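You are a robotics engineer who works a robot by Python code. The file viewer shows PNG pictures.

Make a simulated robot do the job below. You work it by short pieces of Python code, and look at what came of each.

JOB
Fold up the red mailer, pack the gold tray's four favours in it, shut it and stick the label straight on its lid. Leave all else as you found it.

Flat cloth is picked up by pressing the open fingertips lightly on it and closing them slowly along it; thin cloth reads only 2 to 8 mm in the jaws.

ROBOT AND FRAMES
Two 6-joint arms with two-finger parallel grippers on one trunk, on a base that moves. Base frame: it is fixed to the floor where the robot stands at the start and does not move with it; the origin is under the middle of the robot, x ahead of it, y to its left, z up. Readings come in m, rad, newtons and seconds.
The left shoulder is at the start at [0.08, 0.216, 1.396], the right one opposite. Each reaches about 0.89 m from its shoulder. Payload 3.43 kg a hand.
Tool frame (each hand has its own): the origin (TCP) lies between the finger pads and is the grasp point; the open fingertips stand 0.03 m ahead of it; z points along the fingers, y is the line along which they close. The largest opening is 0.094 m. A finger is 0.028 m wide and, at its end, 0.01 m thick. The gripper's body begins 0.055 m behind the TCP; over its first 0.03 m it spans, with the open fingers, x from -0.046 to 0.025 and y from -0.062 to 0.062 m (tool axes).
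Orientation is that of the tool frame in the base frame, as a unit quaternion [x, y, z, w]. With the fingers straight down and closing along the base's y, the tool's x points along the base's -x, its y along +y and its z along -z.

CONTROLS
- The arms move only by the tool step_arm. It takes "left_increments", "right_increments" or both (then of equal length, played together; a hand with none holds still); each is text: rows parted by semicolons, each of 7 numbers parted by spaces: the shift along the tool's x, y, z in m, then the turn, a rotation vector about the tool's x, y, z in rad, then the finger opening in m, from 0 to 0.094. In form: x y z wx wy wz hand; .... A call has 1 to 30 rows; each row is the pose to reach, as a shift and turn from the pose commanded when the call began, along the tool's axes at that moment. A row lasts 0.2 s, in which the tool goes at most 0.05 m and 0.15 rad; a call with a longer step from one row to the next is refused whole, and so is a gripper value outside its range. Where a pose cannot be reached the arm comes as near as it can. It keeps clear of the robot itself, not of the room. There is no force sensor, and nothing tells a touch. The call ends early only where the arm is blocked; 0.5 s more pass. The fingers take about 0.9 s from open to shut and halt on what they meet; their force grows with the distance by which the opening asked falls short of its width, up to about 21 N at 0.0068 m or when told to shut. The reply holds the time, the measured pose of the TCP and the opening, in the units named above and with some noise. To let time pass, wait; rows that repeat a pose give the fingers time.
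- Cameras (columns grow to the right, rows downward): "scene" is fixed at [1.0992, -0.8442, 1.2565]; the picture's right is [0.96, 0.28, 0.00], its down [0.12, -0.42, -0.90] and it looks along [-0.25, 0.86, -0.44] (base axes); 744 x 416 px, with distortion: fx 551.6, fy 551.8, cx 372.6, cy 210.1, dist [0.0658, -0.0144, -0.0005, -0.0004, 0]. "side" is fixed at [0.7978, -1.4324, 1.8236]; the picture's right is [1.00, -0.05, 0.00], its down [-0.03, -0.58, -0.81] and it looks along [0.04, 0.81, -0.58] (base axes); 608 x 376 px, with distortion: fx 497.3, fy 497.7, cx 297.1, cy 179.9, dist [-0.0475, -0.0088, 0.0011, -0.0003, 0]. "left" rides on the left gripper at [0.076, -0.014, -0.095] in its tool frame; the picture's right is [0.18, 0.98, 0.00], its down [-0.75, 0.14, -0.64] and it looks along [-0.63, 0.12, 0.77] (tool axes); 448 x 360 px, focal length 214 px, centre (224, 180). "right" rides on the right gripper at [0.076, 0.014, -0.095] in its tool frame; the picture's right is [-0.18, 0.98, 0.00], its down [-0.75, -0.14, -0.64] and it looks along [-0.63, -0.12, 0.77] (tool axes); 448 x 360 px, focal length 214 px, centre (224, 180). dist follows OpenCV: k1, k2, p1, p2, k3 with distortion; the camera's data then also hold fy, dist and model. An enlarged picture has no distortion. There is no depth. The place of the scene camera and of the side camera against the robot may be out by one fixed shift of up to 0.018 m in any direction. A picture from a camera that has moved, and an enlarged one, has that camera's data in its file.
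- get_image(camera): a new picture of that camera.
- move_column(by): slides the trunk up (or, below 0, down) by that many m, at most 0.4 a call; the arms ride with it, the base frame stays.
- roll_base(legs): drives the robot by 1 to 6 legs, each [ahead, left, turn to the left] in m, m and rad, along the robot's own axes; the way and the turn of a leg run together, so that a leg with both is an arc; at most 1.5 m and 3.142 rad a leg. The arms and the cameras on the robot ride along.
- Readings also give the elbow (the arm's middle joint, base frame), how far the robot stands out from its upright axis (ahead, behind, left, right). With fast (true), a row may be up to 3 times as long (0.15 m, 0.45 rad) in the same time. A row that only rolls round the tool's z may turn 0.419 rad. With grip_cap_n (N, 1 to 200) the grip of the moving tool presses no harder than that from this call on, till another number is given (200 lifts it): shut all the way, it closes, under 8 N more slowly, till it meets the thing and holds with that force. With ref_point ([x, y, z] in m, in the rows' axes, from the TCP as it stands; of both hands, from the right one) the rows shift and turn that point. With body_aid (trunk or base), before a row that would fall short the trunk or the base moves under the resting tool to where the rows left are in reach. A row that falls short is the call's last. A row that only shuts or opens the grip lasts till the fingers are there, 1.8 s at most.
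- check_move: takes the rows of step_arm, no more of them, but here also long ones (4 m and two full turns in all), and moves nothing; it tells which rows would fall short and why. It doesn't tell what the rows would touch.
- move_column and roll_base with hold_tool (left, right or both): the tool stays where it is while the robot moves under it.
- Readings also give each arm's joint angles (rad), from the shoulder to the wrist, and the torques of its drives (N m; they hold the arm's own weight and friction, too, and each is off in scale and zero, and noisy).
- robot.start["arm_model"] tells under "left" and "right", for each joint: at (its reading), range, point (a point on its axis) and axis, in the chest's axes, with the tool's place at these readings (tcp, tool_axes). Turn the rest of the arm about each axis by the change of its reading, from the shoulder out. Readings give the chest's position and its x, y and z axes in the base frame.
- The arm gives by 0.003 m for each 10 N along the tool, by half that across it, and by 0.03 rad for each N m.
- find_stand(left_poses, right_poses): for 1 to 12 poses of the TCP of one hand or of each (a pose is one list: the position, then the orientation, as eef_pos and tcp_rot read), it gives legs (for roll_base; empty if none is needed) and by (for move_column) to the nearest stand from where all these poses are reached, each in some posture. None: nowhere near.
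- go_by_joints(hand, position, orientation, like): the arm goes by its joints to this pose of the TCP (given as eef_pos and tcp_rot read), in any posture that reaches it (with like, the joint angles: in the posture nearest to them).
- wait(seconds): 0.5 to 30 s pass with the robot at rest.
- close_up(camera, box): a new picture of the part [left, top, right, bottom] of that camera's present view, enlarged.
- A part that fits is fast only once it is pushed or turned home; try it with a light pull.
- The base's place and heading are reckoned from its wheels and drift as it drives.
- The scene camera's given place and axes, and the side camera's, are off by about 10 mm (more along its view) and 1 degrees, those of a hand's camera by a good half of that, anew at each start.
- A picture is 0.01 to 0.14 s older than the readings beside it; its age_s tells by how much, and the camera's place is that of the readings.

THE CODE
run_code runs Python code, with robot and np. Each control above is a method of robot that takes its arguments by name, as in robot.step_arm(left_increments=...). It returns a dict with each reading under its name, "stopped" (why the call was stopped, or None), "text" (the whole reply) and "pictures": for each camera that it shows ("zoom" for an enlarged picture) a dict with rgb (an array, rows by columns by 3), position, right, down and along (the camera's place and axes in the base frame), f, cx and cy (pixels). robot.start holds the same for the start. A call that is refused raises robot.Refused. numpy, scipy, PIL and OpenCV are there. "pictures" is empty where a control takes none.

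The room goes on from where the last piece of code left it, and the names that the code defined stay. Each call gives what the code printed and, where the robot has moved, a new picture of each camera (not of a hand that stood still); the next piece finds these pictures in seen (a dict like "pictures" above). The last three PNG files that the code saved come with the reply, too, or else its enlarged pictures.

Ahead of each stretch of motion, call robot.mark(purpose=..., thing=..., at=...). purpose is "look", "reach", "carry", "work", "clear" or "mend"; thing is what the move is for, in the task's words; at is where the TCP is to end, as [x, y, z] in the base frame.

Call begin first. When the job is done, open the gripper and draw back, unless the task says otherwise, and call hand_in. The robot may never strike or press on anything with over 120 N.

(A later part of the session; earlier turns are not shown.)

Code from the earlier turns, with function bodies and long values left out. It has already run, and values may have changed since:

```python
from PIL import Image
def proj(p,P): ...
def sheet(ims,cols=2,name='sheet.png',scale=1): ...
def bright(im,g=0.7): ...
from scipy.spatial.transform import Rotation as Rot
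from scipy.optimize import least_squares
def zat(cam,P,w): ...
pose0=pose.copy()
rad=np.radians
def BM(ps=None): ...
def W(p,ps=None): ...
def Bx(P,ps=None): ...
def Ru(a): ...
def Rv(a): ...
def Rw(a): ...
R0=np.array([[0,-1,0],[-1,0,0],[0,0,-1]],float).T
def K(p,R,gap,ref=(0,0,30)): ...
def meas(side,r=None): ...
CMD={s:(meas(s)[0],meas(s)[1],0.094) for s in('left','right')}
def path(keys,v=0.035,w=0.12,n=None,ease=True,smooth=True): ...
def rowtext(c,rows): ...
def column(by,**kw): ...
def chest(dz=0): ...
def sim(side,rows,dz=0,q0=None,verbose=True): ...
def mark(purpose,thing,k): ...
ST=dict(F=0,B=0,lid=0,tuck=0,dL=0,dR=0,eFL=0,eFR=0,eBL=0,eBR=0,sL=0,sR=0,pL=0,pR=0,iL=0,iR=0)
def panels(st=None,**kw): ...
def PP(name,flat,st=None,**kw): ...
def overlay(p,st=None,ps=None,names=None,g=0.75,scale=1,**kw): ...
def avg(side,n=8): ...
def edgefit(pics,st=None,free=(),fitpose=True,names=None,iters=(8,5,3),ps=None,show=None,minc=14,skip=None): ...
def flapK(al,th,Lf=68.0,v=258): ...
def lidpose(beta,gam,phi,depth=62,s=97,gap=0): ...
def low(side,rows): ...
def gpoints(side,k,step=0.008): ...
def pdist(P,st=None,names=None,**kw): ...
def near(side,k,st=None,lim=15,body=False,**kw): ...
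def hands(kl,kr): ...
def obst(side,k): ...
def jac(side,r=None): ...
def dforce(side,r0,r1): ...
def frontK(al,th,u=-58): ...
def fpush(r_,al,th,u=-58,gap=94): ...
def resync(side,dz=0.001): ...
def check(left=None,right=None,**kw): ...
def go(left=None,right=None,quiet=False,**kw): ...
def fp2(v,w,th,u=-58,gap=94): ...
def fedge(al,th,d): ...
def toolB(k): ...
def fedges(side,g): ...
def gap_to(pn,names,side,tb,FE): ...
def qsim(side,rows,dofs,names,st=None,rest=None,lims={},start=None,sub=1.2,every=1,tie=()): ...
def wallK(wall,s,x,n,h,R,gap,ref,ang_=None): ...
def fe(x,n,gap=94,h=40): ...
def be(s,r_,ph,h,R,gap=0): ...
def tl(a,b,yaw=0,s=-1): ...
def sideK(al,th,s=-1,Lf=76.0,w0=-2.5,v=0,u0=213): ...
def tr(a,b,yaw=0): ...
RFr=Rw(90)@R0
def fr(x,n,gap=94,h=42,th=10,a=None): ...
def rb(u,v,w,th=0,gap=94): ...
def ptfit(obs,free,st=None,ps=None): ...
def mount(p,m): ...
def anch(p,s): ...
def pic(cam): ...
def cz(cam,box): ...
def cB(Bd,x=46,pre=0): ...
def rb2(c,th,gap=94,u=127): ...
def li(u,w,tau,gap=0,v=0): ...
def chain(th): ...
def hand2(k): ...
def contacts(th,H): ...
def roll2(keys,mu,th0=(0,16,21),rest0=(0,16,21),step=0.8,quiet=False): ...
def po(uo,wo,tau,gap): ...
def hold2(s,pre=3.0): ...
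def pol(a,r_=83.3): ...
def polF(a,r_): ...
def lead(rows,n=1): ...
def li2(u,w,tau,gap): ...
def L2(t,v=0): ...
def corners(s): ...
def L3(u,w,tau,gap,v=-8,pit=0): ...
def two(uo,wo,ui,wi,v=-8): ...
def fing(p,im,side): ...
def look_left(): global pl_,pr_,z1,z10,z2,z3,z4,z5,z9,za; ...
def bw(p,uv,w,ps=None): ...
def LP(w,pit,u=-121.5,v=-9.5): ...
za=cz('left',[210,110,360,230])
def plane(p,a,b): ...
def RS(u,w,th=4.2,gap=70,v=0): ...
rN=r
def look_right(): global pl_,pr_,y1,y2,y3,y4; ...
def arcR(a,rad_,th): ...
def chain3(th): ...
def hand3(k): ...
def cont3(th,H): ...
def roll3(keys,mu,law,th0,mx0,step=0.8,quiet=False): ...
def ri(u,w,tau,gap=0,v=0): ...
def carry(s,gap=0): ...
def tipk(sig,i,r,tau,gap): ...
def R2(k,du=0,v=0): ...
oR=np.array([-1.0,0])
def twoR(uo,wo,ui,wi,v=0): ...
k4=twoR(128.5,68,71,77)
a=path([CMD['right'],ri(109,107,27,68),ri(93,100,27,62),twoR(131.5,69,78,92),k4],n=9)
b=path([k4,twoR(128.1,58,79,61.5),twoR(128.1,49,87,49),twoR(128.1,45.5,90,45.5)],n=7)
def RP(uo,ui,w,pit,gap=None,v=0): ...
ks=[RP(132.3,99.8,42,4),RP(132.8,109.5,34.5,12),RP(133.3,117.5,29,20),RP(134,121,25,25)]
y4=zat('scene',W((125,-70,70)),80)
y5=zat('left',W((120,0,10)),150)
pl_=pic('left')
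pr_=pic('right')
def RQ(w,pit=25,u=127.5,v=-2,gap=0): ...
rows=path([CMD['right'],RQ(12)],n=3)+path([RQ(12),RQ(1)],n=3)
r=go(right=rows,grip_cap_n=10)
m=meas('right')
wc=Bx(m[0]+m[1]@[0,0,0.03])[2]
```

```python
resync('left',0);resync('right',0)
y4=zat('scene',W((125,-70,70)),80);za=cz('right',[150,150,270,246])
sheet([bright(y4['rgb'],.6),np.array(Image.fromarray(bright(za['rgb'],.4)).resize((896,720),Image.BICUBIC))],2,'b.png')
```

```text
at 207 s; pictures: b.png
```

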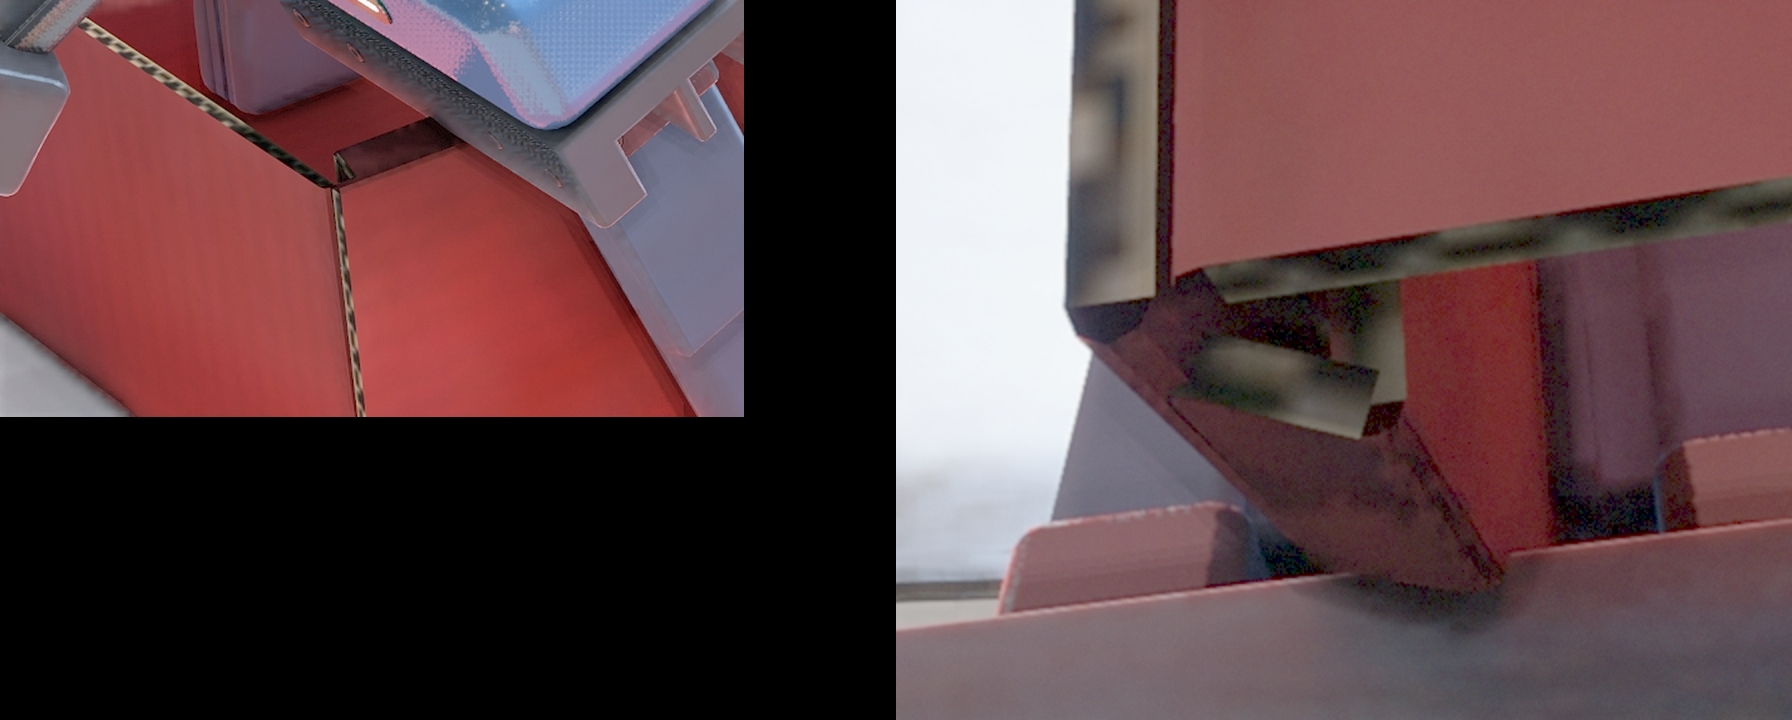

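```python
kL=K((-60,0,95),Rv(-12)@R0,0)
print(near('left',kL,lim=20),hands(kL,meas('right')))
mark('clear','floor of the red mailer',kL)
r=go(left=path([CMD['left'],K((-52,6,30),R0,0),kL],n=5))
resync('right',0);corners('right')
pl_=pic('left');y5=zat('left',W((120,43,5)),75);y6=zat('left',W((120,-43,5)),75)
sheet([np.array(Image.fromarray(bright(x['rgb'],.45)).resize((672,540),Image.BICUBIC)) for x in(pl_,y5,y6)],2,'b.png')
```

```text
{} 105
left tip [-59.1  -0.8  91.6] meas-cmd [ 1.1 -0.9 -3.3] rot [0.3 0.4 0. ] gap 0.1 tq [-1.68, 7.74, -0.02, 5.16, 0.19, 0.17, -0.21]
right tip [126.4   0.2  12.4] meas-cmd [0. 0. 0.] rot [0.  0.3 0.1] gap 13.0 tq [-0.39, 3.36, 1.03, 4.39, 0.05, 0.51, 0.17]
t 208.8 chest [0.49, -0.3616, 1.495] stopped None {}
right corners [119.9   0.2  12.4] [132.9   0.3  12.4]
at 209 s; pictures: scene, left, side, b.png
```

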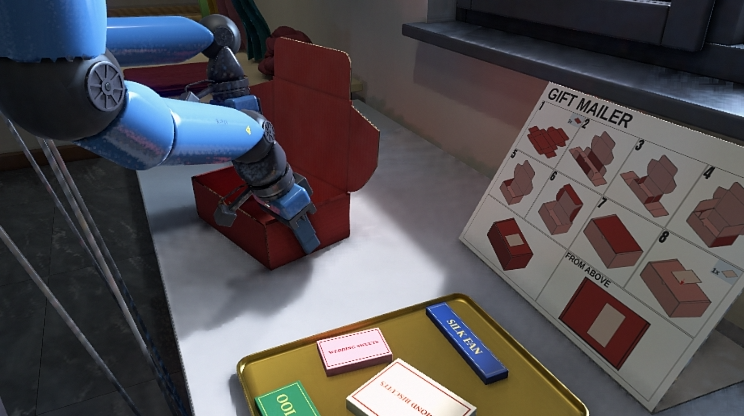

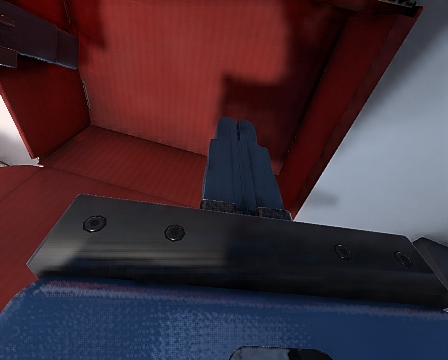

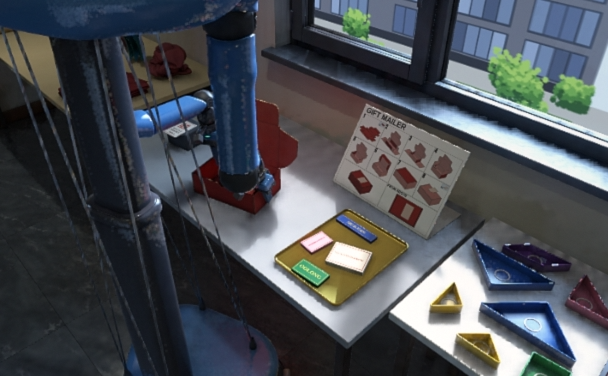

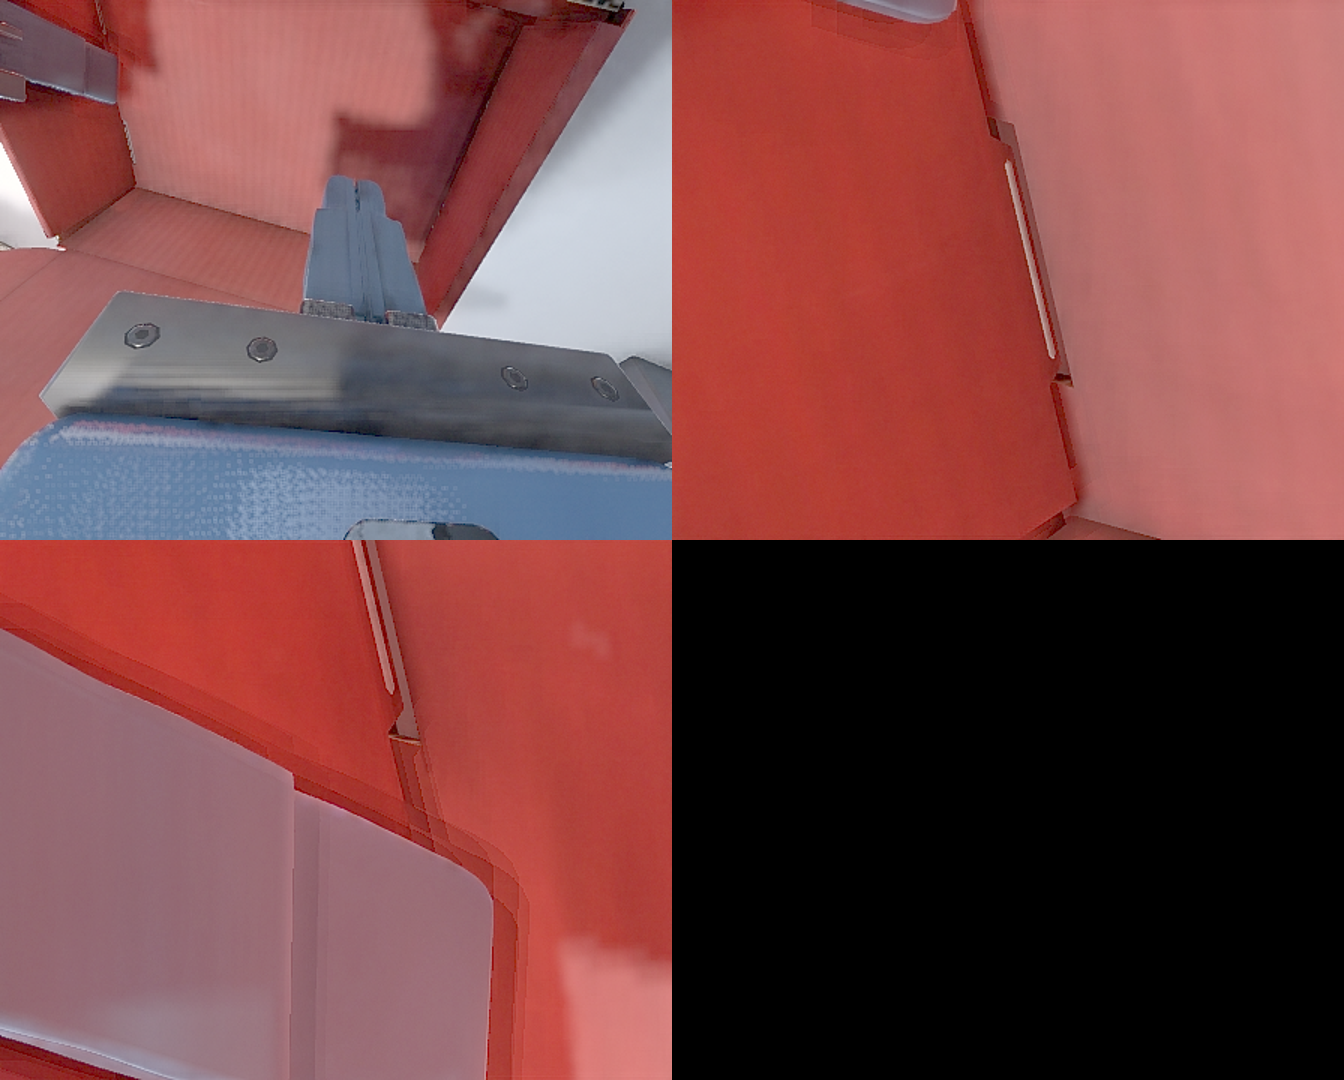

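```python
resync('left',0)
c=CMD['right'];kD=K((126.5,-2.5,-1),Ru(25)@R0,0)
mark('work','top of the right side wall',kD)
r=go(right=[c]+path([c,kD],n=4),grip_cap_n=8);print(dforce('right',rN,r));corners('right')
def tabs():
    y5=zat('left',W((120,43,5)),75);y6=zat('left',W((120,-33,5)),75);za=cz('right',[150,150,270,246])
    sheet([np.array(Image.fromarray(bright(x['rgb'],.45)).resize((560,450),Image.BICUBIC)) for x in(y5,y6,za)],3,'b.png')
tabs()
```

```text
left tip [-59.5  -1.6  93.6] meas-cmd [-0.3 -0.9  2. ] rot [ 0.1  0.2 -0.1] gap 0.1 tq [-1.53, 7.42, 0.27, 5.52, 0.26, 0.03, -0.23]
right tip [124.4   0.9  11. ] meas-cmd [-1.9  4.  12.3] rot [-1.2  0.4  0.2] gap 14.1 tq [-2.44, -9.75, 0.78, -3.75, 2.58, -0.33, 0.27]
t 210.2 chest [0.4893, -0.364, 1.4962] stopped None {}
[ -6.5  -7.  -25. ]
right corners [117.3   0.9  11.1] [131.4   0.9  11. ]
at 210 s; pictures: scene, side, b.png
```

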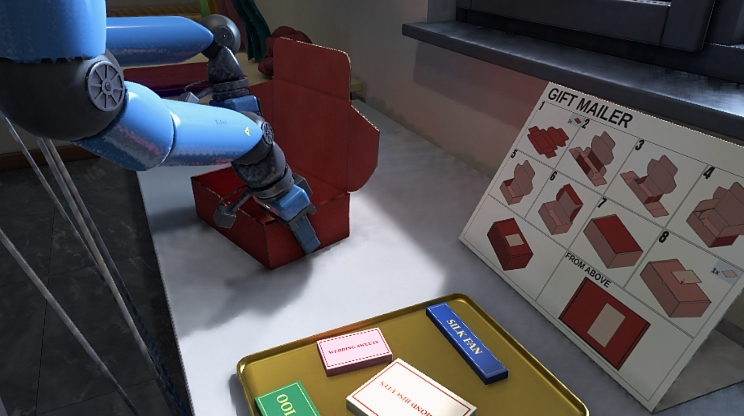

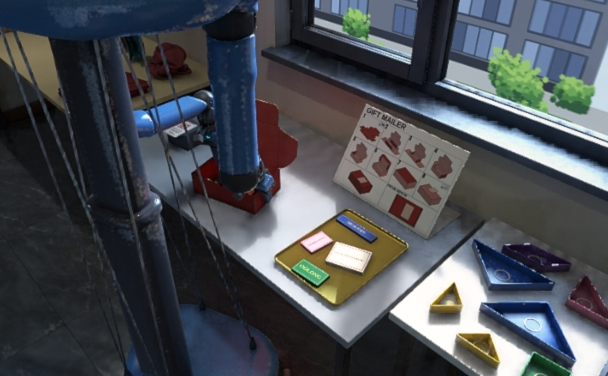

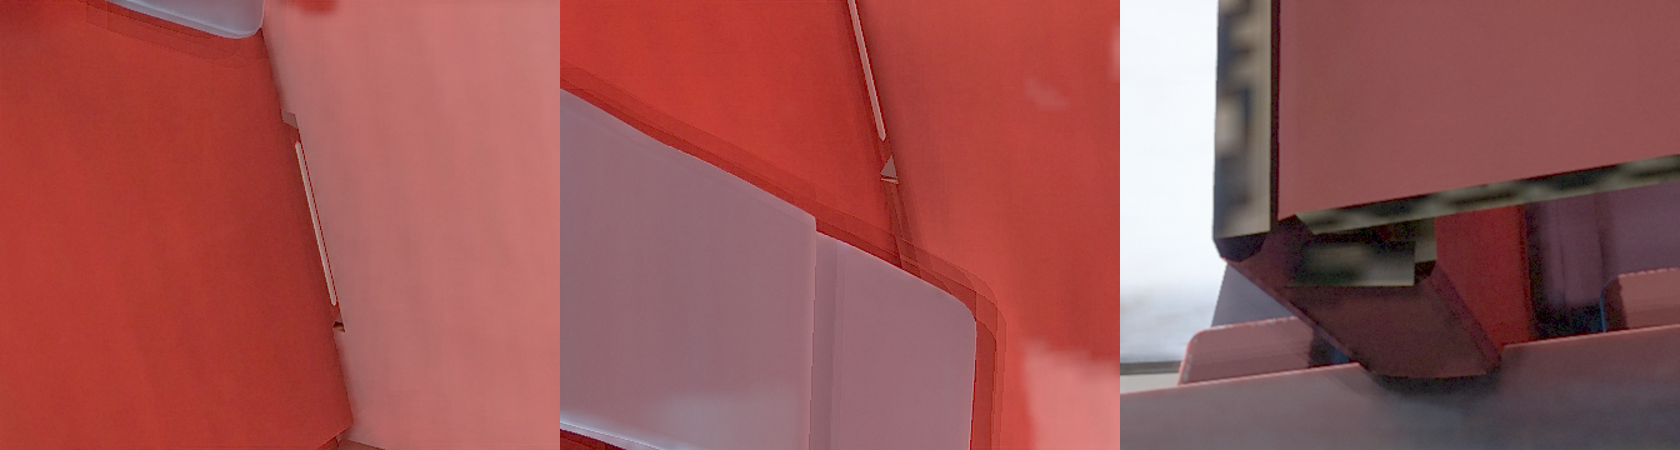

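```python
c=CMD['right'];kD=K((126,-2.5,-8),Ru(25)@R0,0)
mark('work','top of the right side wall',kD)
r=go(right=path([c,kD],n=4));print(dforce('right',rN,r));corners('right')
tabs()
```

```text
STOPPED time_s: 211.6
left_eef_pos: [0.6081, 0.0298, 0.883]
left_tcp_rot: [-0.478, 0.872, -0.088, 0.05]
left_finger_gap: 0.0001
left_joint angles: [-0.284, -0.047, 0.0, 1.588, 0.195, -1.496, 0.197]
left_joint torques: [-1.06, 7.18, 0.59, 5.09, 0.32, 0.2, -0.29]
left_elbow: [0.351, -0.1721, 1.1302]
right_eef_pos: [0.7601, -0.0778, 0.8018]
right_tcp_rot: [-0.48, 0.856, 0.097, 0.167]
right_finger_gap: 0.014
right_joint angles: [-0.478, -0.215, 0.0, 1.443, -0.243, -0.901, 0.656]
right_joint torques: [-0.52, 2.58, 1.08, 4.07, 0.11, 0.84, 0.38]
right_elbow: [0.718, -0.4349, 1.1353]
right joints allow a turn about the tool's z of: [2.269, -3.665]
trunk travel left (down, up): [-0.828, 0.012]
robot x, y, heading: [0.4897, -0.3599, 1.081]
stands out: [0.451, 0.383, 0.362, 0.328]
chest position: [0.4887, -0.3592, 1.4951]
chest axes: [[0.4717, 0.8818, -0.001], [-0.8818, 0.4717, -0.0007], [-0.0001, 0.0012, 1.0]]
stopped in row 4 (right hand): the arm was blocked; the commanded pose is now the measured one
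left tip [-60.1   0.4  90.9] meas-cmd [-1.   1.2 -0.7] rot [-0.2 -0.1  0. ] gap 0.1 tq [-1.06, 7.18, 0.59, 5.09, 0.32, 0.2, -0.29]
right tip [119.5   2.9  11.3] meas-cmd [-6.1  6.7 19.9] rot [-2.7  0.3  1.2] gap 14.0 tq [-0.52, 2.58, 1.08, 4.07, 0.11, 0.84, 0.38]
t 211.6 chest [0.4887, -0.3592, 1.4951] stopped stopped in row 4 (right hand): the arm was blocked; the commanded pose is now the measured one {}
!!! time_s: 211.6
left_eef_pos: [0.6081, 0.0298, 0.883]
left_tcp_rot: [-0.478, 0.872, -0.088, 0.05]
left_finger_gap: 0.0001
left_joint angles: [-0.284, -0.047, 0.0, 1.588, 0.195, -1.496, 0.197]
left_joint torques: [-1.06, 7.18, 0.59, 5.09, 0.32, 0.2, -0.29]
left_elbow: [0.351, -0.1721, 1.1302]
right_eef_pos: [0.7601, -0.0778, 0.8018]
right_tcp_rot: [-0.48, 0.856, 0.097, 0.167]
right_finger_gap: 0.014
right_joint angles: [-0.478, -0.215, 0.0, 1.443, -0.243, -0.901, 0.656]
right_joint torques: [-0.52, 2.58, 1.08, 4.07, 0.11, 0.84, 0.38]
right_elbow: [0.718, -0.4349, 1.1353]
right joints allow a turn about the tool's z of: [2.269, -3.665]
trunk travel left (down, up): [-0.828, 0.012]
robot x, y, heading: [0.4897, -0.3599, 1.081]
stands out: [0.451, 0.383, 0.362, 0.328]
chest position: [0.4887, -0.3592, 1.4951]
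chest axes: [[0.4717, 0.8818, -0.001], [-0.8818, 0.4717, -0.0007], [-0.0001, 0.0012, 1.0]]
stopped in row 4 (right hand): the arm was blocked; the commanded pose is now the measured one
Traceback (most recent call last):
  File "code149", line 3, in <module>
    r=go(right=path([c,kD],n=4));print(dforce('right',rN,r));corners('right')
  File "code50", line 15, in go
    if 'out of reach' in r['text'] or r['stopped']: print('!!!',r['text']);raise RuntimeError('fell short')
                                                                           ^^^^^^^^^^^^^^^^^^^^^^^^^^^^^^^^
RuntimeError: fell short
at 212 s; pictures: scene, right, left, side
```

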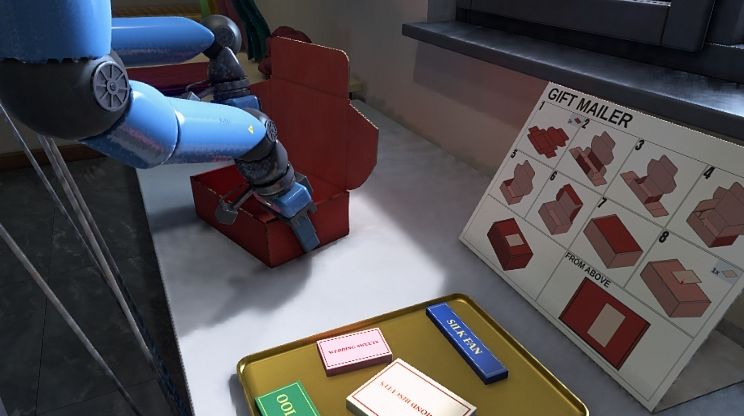

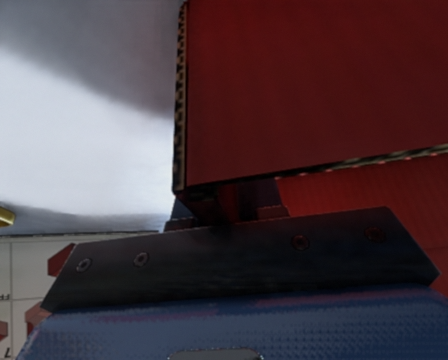

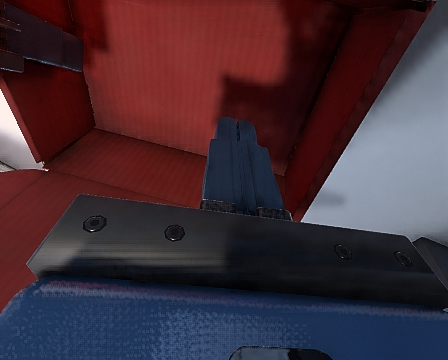

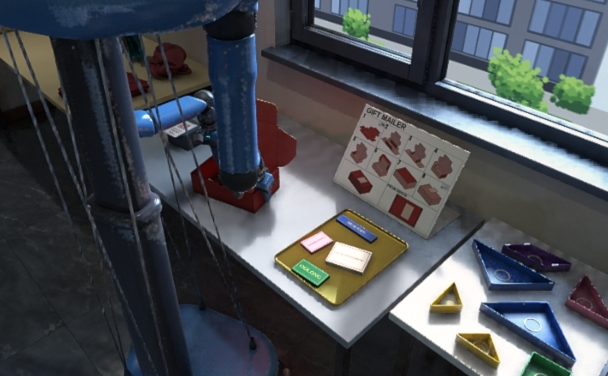

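```python
resync('left',0);resync('right',0)
y5=zat('left',W((116,43,5)),75);y6=zat('left',W((116,-33,5)),75);za=cz('right',[150,150,270,246])
sheet([np.array(Image.fromarray(bright(x['rgb'],.45)).resize((560,450),Image.BICUBIC)) for x in(y5,y6,za)],3,'b.png')
```

```text
at 212 s; pictures: b.png
```

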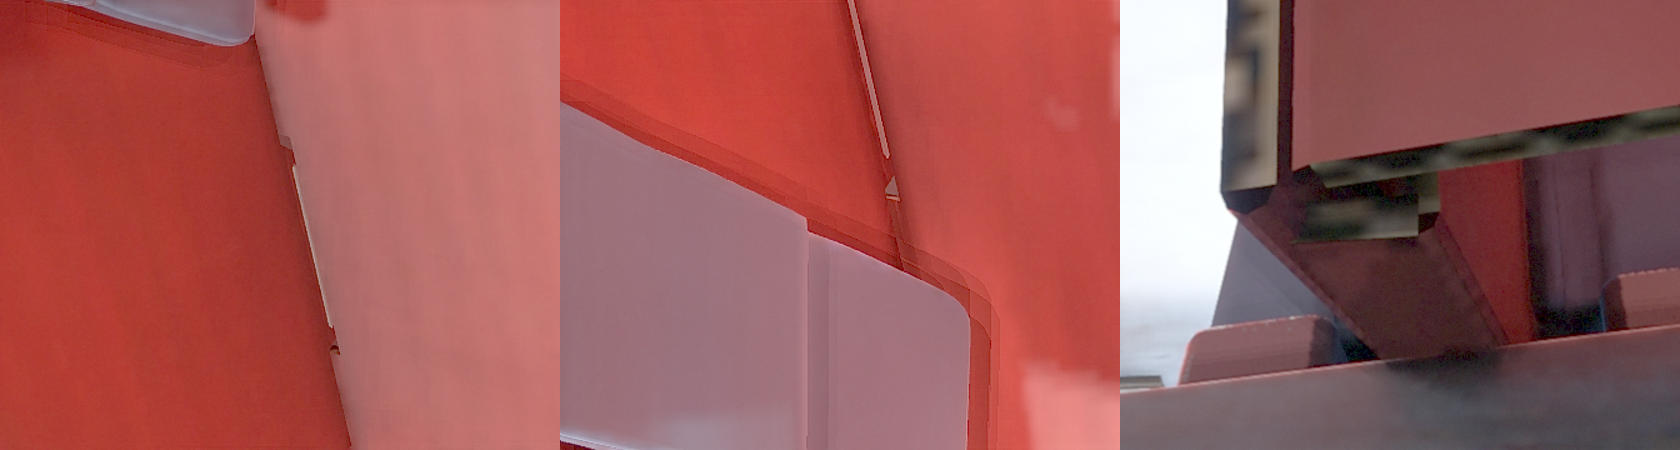

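```python
c=CMD['right'];kU=(c[0]+[0,0,0.008],c[1],0.032)
mark('clear','right side wall of the red mailer',kU)
r=go(right=[(c[0],c[1],0.032),kU,kU],grip_cap_n=200);corners('right')
y5=zat('left',W((116,43,5)),75);y6=zat('left',W((116,-33,5)),75);za=cz('right',[130,110,280,230])
sheet([np.array(Image.fromarray(bright(x['rgb'],.45)).resize((560,450),Image.BICUBIC)) for x in(y5,y6,za)],3,'b.png')
```

```text
left tip [-59.6   0.   91.1] meas-cmd [ 0.6 -0.4  0.2] rot [ 0.1  0.2 -0. ] gap 0.1 tq [-1.33, 7.44, 0.32, 4.95, 0.24, 0.16, -0.27]
right tip [123.2   0.9  16.2] meas-cmd [ 3.8 -2.3 -3.3] rot [ 0.7  0.2 -0.5] gap 31.9 tq [0.14, 4.18, 0.93, 6.05, -0.18, 0.51, 0.08]
t 213.4 chest [0.4911, -0.3631, 1.4953] stopped None {}
right corners [107.3   0.7  16.3] [139.2   1.1  16. ]
at 213 s; pictures: scene, right, side, b.png
```

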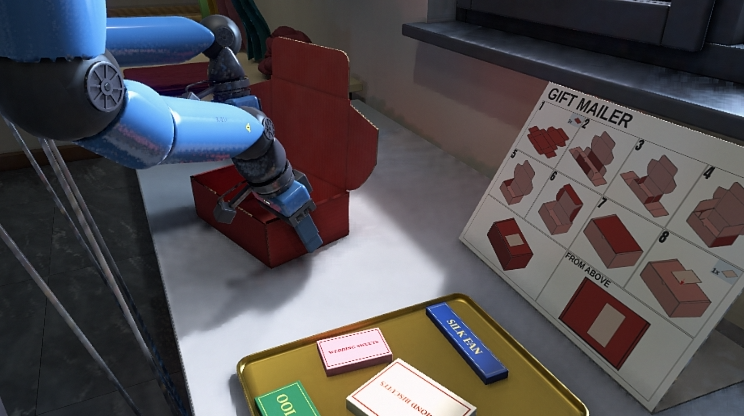

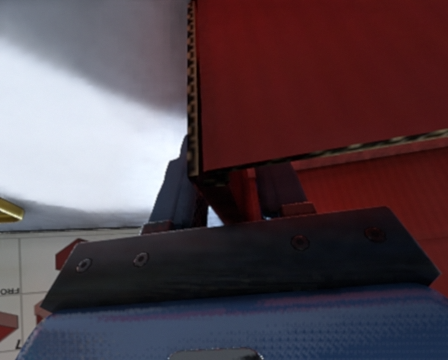

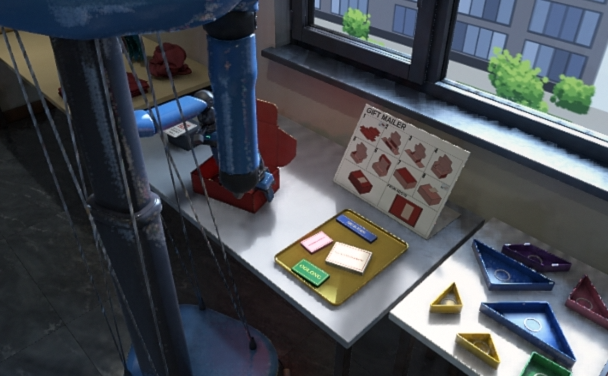

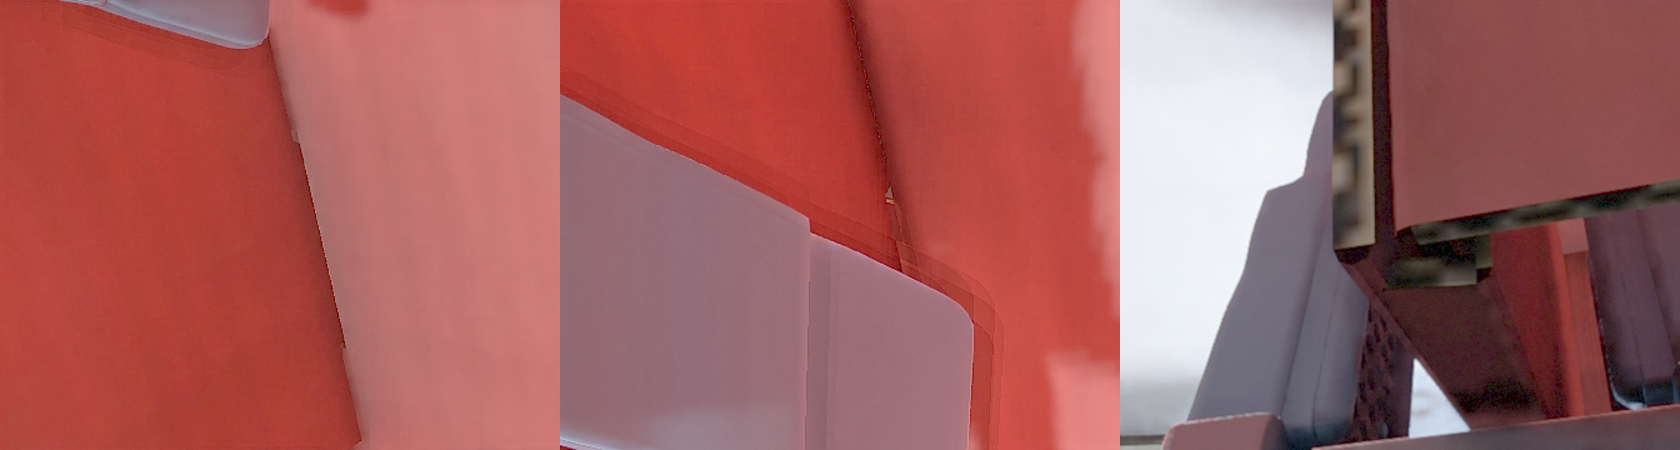

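```python
resync('right',0);ST.update(sR=90,pR=90,iR=90,eFR=90,eBR=90)
F0={'fan':(419,-30),'sweets':(335,-147),'almond':(449,-165),'oolong':(375,-270)}
ZS={};ims=[]
for n,(u,v) in F0.items():
    P=W((u,v,12),pose0);a=zat('scene',P,170);b=zat('side',P,90);ZS[n]=(a,b);ims+=[bright(a['rgb'],.8),bright(b['rgb'],.8)]
sheet(ims[:4],2,'a.png');sheet(ims[4:],2,'b.png')
```

```text
at 213 s; pictures: a.png, b.png
```

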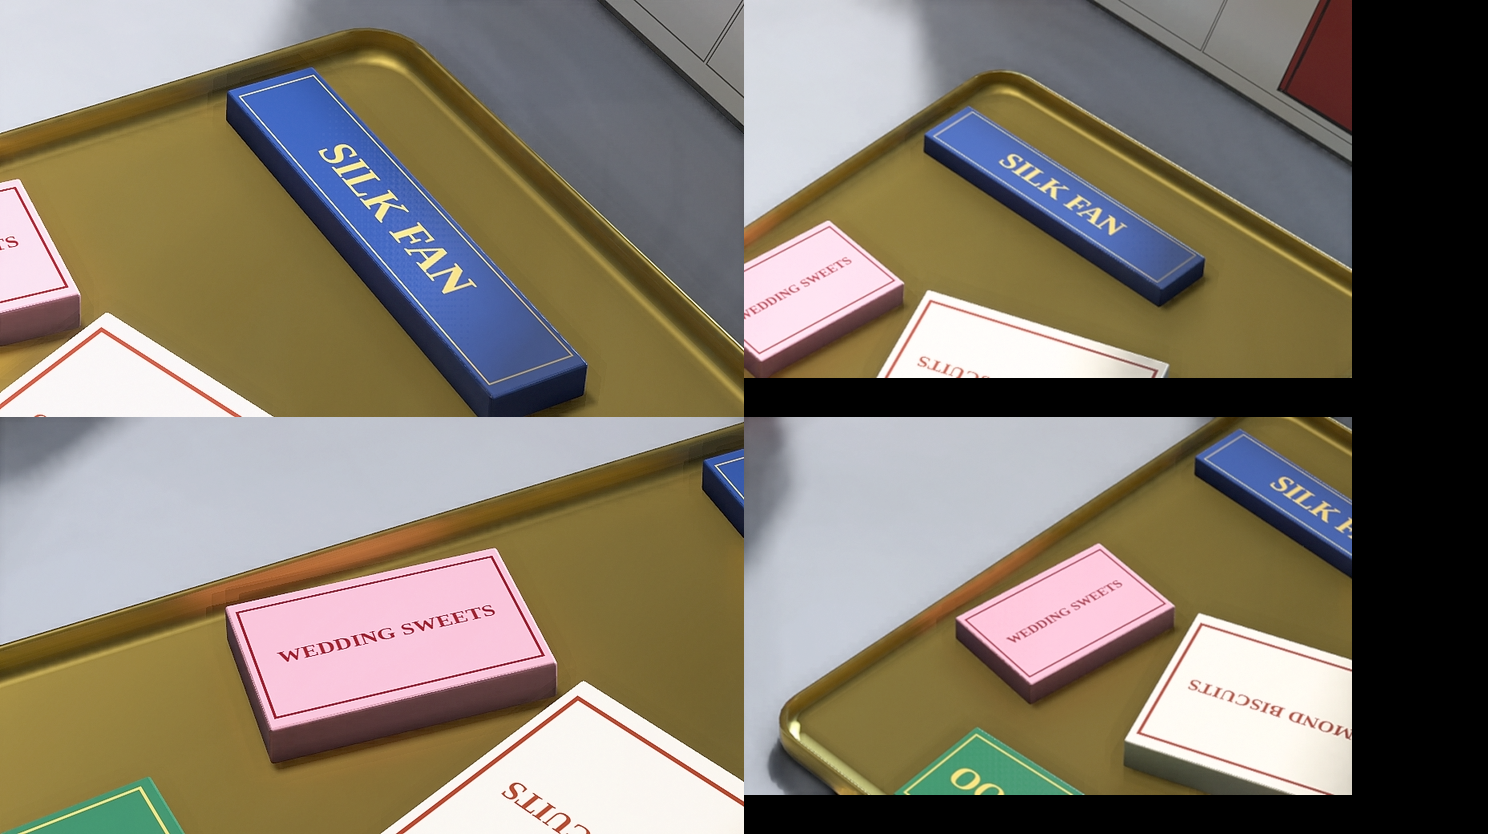

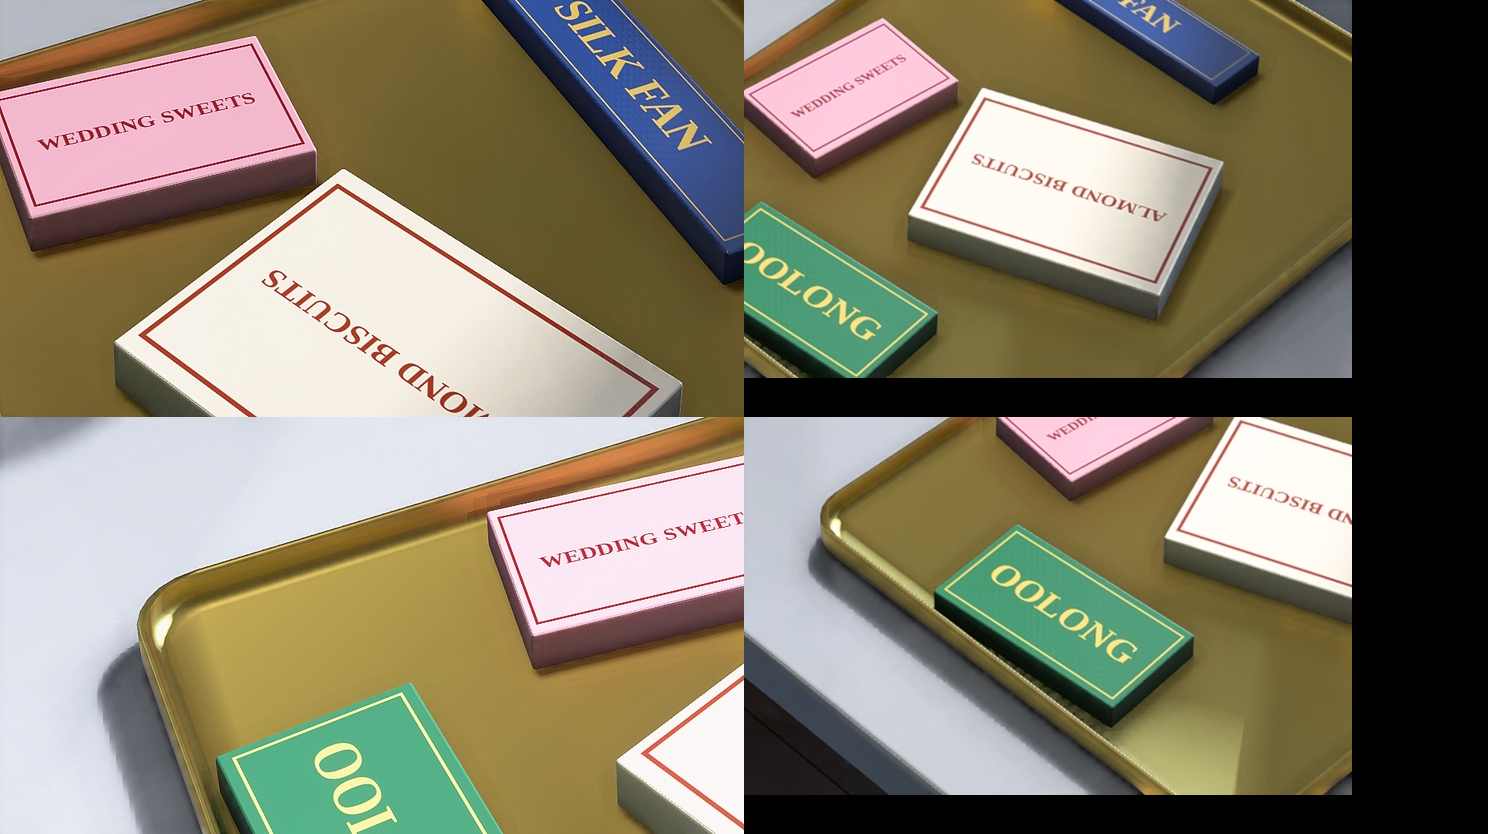

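```python
OB={'fan':[{'A':(228,91),'B':(315,68),'C':(588,361),'D':(490,398),'a':(227,120),'c':(586,394)},{'A':(181,132),'B':(225,107),'C':(461,258),'D':(417,290),'a':(181,150),'d':(416,306),'c':(460,275)}],
'sweets':[{'A':(226,189),'B':(497,131),'C':(557,246),'D':(270,315),'d':(272,347),'c':(557,277)},{'A':(213,202),'B':(356,127),'C':(431,187),'D':(287,270),'d':(287,288),'a':(213,219),'c':(430,205)}],
'almond':[{'A':(115,342),'B':(345,169),'C':(683,381),'a':(116,386)},{'A':(165,211),'B':(238,88),'C':(480,160),'D':(415,296),'a':(165,238),'d':(414,321)}],
'oolong':[{'A':(217,340),'B':(411,266)},{'A':(191,173),'B':(273,107),'C':(450,219),'D':(368,292),'d':(368,310),'c':(449,237),'a':(191,190)}]}
y3=zat('scene',W((0,0,60)),340);y2=zat('side',W((0,0,60)),200)
p5,s5=edgefit([y3,y2,pic('left')],ST,['B'],names=['B','F','lid','dR','tuck','sR','sL'],iters=(10,8,5,3));pose=p5.copy();ST.update(s5)
SG={'A':(-1,-1),'B':(-1,1),'C':(1,1),'D':(1,-1)}
def cub(x,key):
    u,v,a,lu,lv,h,zf=x;s=SG[key.upper()];R=Rw(a)
    return R@np.array([s[0]*lu/2,s[1]*lv/2,0])+[u,v,zf+(h if key.isupper() else 0)]
FV={}
for n,x0 in{'fan':(450,0,-20,155,38,14,0),'sweets':(370,-120,-20,54,86,15,0),'almond':(480,-140,5,112,86,20,0),'oolong':(410,-240,-13,100,54,16,0)}.items():
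    def f(x): return np.concatenate([proj(p,W(cub(x,k)))[0]-uv for p,o in zip(ZS[n],OB[n]) for k,uv in o.items()])
    s=least_squares(f,x0);FV[n]=s.x;print(n,s.x.round(1),np.abs(s.fun).max().round(1))
a,b=ZS['sweets'];print('rim left',[bw(a,uv,w) for uv in((0,227),(400,110),(744,5)) for w in(9,)])
a,b=ZS['oolong'];print('rim front',[bw(b,uv,9) for uv in((90,125),(250,232),(450,362))],[bw(a,uv,9) for uv in((143,215),(215,410))])
```

```text
n [239, 235, 72] med 0.49 shift [-6.2  4.4  0. ] yaw 1.32 {'B': np.float64(84.6)}
fan [459.8   1.7 -18.8 149.1  31.9  11.    0.7] 2.3
sweets [ 380.1 -119.9  -23.9   54.3   84.7   11.5    2.5] 3.3
almond [ 494.7 -134.8    3.9  114.2   89.2   15.4    1.7] 3.7
oolong [ 421.  -241.9  -13.4   99.3   53.9   10.2    3.5] 1.5
rim left [array([[ 301.1, -202.5,    9. ]]), array([[340.1, -81.2,   9. ]]), array([[376.5,  38.4,   9. ]])]
rim front [array([[ 311. , -247.8,    9. ]]), array([[ 402.4, -269.8,    9. ]]), array([[ 507.2, -293.5,    9. ]])] [array([[ 308. , -245.3,    9. ]]), array([[ 382.4, -267.8,    9. ]])]
at 213 s; pictures: 825_zoom.png, 826_zoom.png
```

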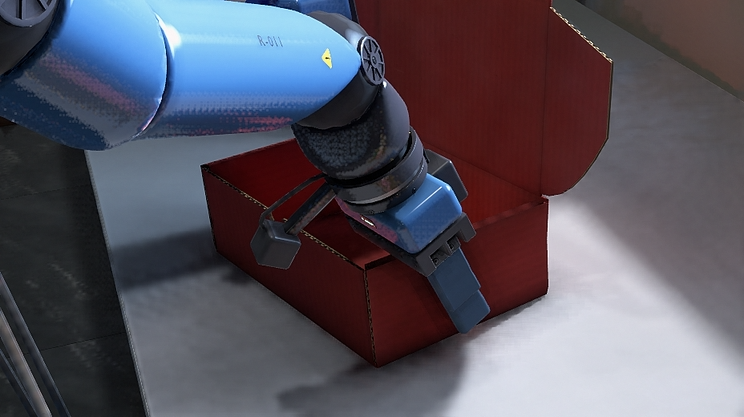

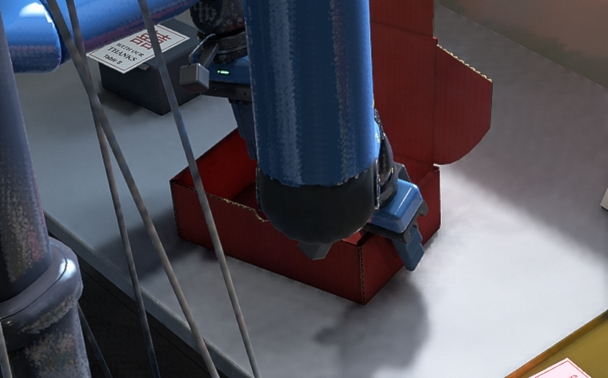

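```python
def onpanel(name,flat,zdir,xdir,gap=0,ref=(0,0,30),sh=(0,0,0),st=None,**kw):
    R,t,_=panels(st,**kw)[name];z=np.array(zdir,float);z/=np.linalg.norm(z);x=np.array(xdir,float);x-=z*(x@z);x/=np.linalg.norm(x)
    return K(R@np.array(flat,float)+t+np.array(sh,float),R@np.stack([x,np.cross(z,x),z],1),gap,ref)
def flapK(s,d,lid,a=10,x=44,y=108,back=0,gap=0,sh=(0,0,0)):
    n='dR' if s>0 else 'dL'
    return onpanel(n,(s*(117.2+x),162.6+y,-1.5),(-s*np.sin(rad(a)),-np.cos(rad(a)),0),(s,0,0),gap,(0,0,30+back),sh,**{n:d,'lid':lid})
for a in(10,20,30):
    for s,side,d0 in((1,'right',0),(-1,'left',22)):
        rows=[flapK(s,d0,0,a,back=40,gap=40),flapK(s,d0,0,a)]+[flapK(s,d,0,a) for d in(30,50,70,95)]+[flapK(s,95,l,a,sh=(0,l*0.6,0)) for l in(15,30,45,58)]
        rows=path([CMD[side],rows[0]],n=8)+rows
        print(a,end=' ');sim(side,rows)
```

```text
10 right 18 rows maxerr 0.0000 minmargin 0.04 maxdq 0.56 lowest elbow [ 255. -307.  369.] q end [-0.86 -0.36  0.    1.51 -1.29 -0.84  1.8 ]
10 left 18 rows maxerr 0.0000 minmargin 0.06 maxdq 0.88 lowest elbow [-180. -351.  369.] q end [-0.51 -0.44  0.    1.56 -1.39 -0.42  1.68]
20 right 18 rows maxerr 0.0000 minmargin 0.08 maxdq 0.56 lowest elbow [ 256. -317.  369.] q end [-0.94 -0.31  0.    1.34 -1.57 -0.96  2.1 ]
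20 left 18 rows maxerr 0.0000 minmargin 0.11 maxdq 0.93 lowest elbow [-172. -312.  369.] q end [-0.58 -0.4   0.    1.39 -1.93 -0.57  2.25]
30 right 18 rows maxerr 0.0000 minmargin 0.11 maxdq 0.64 lowest elbow [ 260. -317.  369.] q end [-0.99 -0.23  0.    1.11 -1.79 -1.12  2.35]
30 left 18 rows maxerr 0.0000 minmargin 0.17 maxdq 0.99 lowest elbow [-177. -319.  369.] q end [-0.63 -0.33  0.    1.18 -2.21 -0.81  2.56]
at 213 s; pictures: none, as the robot has not moved
```

```python
kL=flapK(-1,22,0,22,back=45,gap=40)
rl=path([CMD['left'],K((-120,-10,150),Rw(-25)@Rv(-14)@R0,15),K((-168,35,228),Rw(-55)@Rv(-18)@R0,40),kL],v=0.03,w=0.1)
def over(n,w,gap,R,d=(0,0)):
    x=FV[n];return K((x[0]+d[0],x[1]+d[1],w),Rw(x[2])@R,gap)
kR=over('sweets',55,66,R0)
c=CMD['right']
rr=path([c,K((124,0,60),Ru(12)@R0,32),K((128,-2,102),Ru(3)@R0,34),K((220,-45,115),Rw(-8)@R0,60),K((355,-110,85),Rw(-21)@R0,66),kR],v=0.04)
print(len(rl),len(rr),[near('left',k,lim=14) for k in rl],[near('right',k,lim=5) for k in rr[:8]]);sim('left',rl);sim('right',rr)
print(np.degrees(Rot.from_matrix((BM().T@kL[1])@R0.T).as_rotvec()),Bx(kL[0]),check(rl,rr))
```

```text
16 12 [{}, {}, {}, {}, {}, {}, {}, {}, {}, {}, {}, {'dL': 12}, {}, {}, {}, {}] [{}, {}, {}, {}, {}, {}, {}, {}]
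left 16 rows maxerr 0.0292 minmargin 0.00 maxdq 0.12 lowest elbow [-174. -318.  369.] q end [ 0.14  0.16  0.    1.74  0.38 -1.9  -1.24]
right 12 rows maxerr 0.0000 minmargin 0.39 maxdq 0.20 lowest elbow [ 254. -307.  369.] q end [ 0.64 -0.33  0.    1.74  0.   -1.41 -0.17]
CHECK: left hand would fall short: row 8, 9, 10, 11, 12, 13 (row 8: joint 5 at its end (1 is at the shoulder); short by 0.007 m and 0.035 rad; another posture of the arm reaches the last pose; with body_aid the robot looks for a place from which the rows are in reach)
right hand would fall short: row 10, 11, 12, 13, 14, 15, 16 (row 10: the arm would meet the robot's body; short by 0.01 m and 0.017 rad; no clear posture reaches the last pose from here; it does with the base 0.0 m ahead and 0.1 to the left; it does with the tool turned by [-0.209, -0.157, 0.0] rad about the base axes; with body_aid the robot looks for a place from which the rows are in reach)
[ 14.5931 -16.1598 -66.2729] [-184.0458   79.5268  257.9355] False
at 213 s; pictures: scene, side
```

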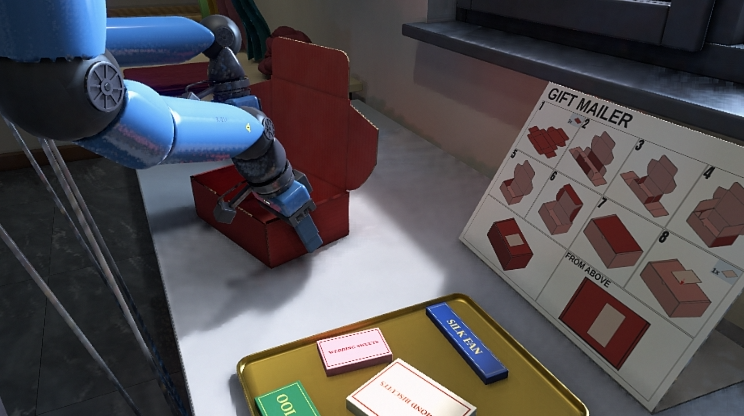

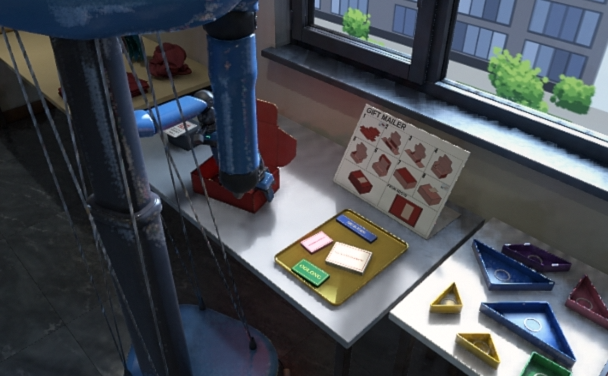

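```python
def P7(k): return [round(float(x),4) for x in list(k[0])+list(Rot.from_matrix(k[1]).as_quat())]
G={'sweets':R0,'oolong':RFr,'fan':RFr,'almond':RFr}
PL={'sweets':(58,26),'oolong':(-40,24),'fan':(0,-42),'almond':(-5,8)}
poses=[over(n,w,60,G[n]) for n in G for w in(2,60)]+[K((*PL['oolong'],2),RFr,60),K((*PL['oolong'],105),RFr,60),K((*PL['sweets'],105),R0,60),K((150,-60,110),RFr,60)]
print(robot.find_stand(right_poses=[P7(k) for k in poses])['text'])
c,A=chest(0);print('chest',Bx(c),'heading vs box',np.degrees(1.081-pose[3]))
for n in G:
    for w in(2,60):
        k=over(n,w,60,G[n]);o=sim('right',path([CMD['right'],k],n=8),verbose=False)[-1]
        t=robot.check_move(right_increments=rowtext(CMD['right'],[k]))['text']
        print(n,w,o['q'].round(2),o['elbow'].round(),o['sh'].round(),o['wrist'].round(),'OK' if 'every row' in t else t[:230])
```

```text
legs: [[0.0, 0.075, 0.0], [0.0, 0.0, 0.262]]
by: -0.1
chest [  43.8443 -399.3104  732.6   ] heading vs box 3.199492854516019
sweets 2 [ 0.64 -0.28  0.    1.52  0.   -1.24 -0.17] [ 220. -361.  374.] [ 255. -308.  733.] [ 380. -120.  237.] OK
sweets 60 [ 0.64 -0.33  0.    1.75  0.   -1.42 -0.17] [ 209. -377.  378.] [ 255. -308.  733.] [ 380. -120.  295.] right hand would fall short: row 1 (row 1: the arm would meet the robot's body; short by 0.053 m and 0.105 rad; no clear posture reaches the last pose from here; it does with the base 0.0 m ahead and 0.1 to the left; it does with 
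oolong 2 [ 1.24 -0.39  0.    1.6  -0.   -1.21 -2.53] [ 157. -347.  384.] [ 255. -308.  733.] [ 421. -242.  237.] right hand would fall short: row 1 (row 1: the arm would meet the robot's body; short by 0.182 m and 0.698 rad; no clear posture reaches the last pose from here; it does with the base 0.1 m ahead and 0.0 to the left; it does with 
oolong 60 [ 1.24 -0.46  0.    1.84 -0.   -1.38 -2.53] [ 138. -355.  391.] [ 255. -308.  733.] [ 421. -242.  295.] right hand would fall short: row 1 (row 1: the arm would meet the robot's body; short by 0.186 m and 0.698 rad; no clear posture reaches the last pose from here; it does with the base 0.0 m ahead and 0.1 to the left; it does with 
fan 2 [ 0.64  0.13  0.    1.09  0.   -1.23 -1.83] [ 302. -237.  379.] [ 255. -308.  733.] [460.   2. 237.] OK
fan 60 [ 0.64  0.07  0.    1.37  0.   -1.44 -1.83] [ 289. -257.  374.] [ 255. -308.  733.] [460.   2. 295.] OK
almond 2 [ 1.   -0.09  0.    1.35  0.   -1.26 -2.58] [ 259. -306.  369.] [ 255. -308.  733.] [ 495. -135.  237.] right hand would fall short: row 1 (row 1: the arm would meet the robot's body; short by 0.167 m and 0.733 rad; another posture of the arm reaches the last pose; with body_aid the robot looks for a place from which the rows are in
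almond 60 [ 1.   -0.14  0.    1.6   0.   -1.45 -2.58] [ 243. -317.  369.] [ 255. -308.  733.] [ 495. -135.  295.] right hand would fall short: row 1 (row 1: the arm would meet the robot's body; short by 0.19 m and 0.82 rad; another posture of the arm reaches the last pose; with body_aid the robot looks for a place from which the rows are in r
at 213 s; pictures: scene, side
```

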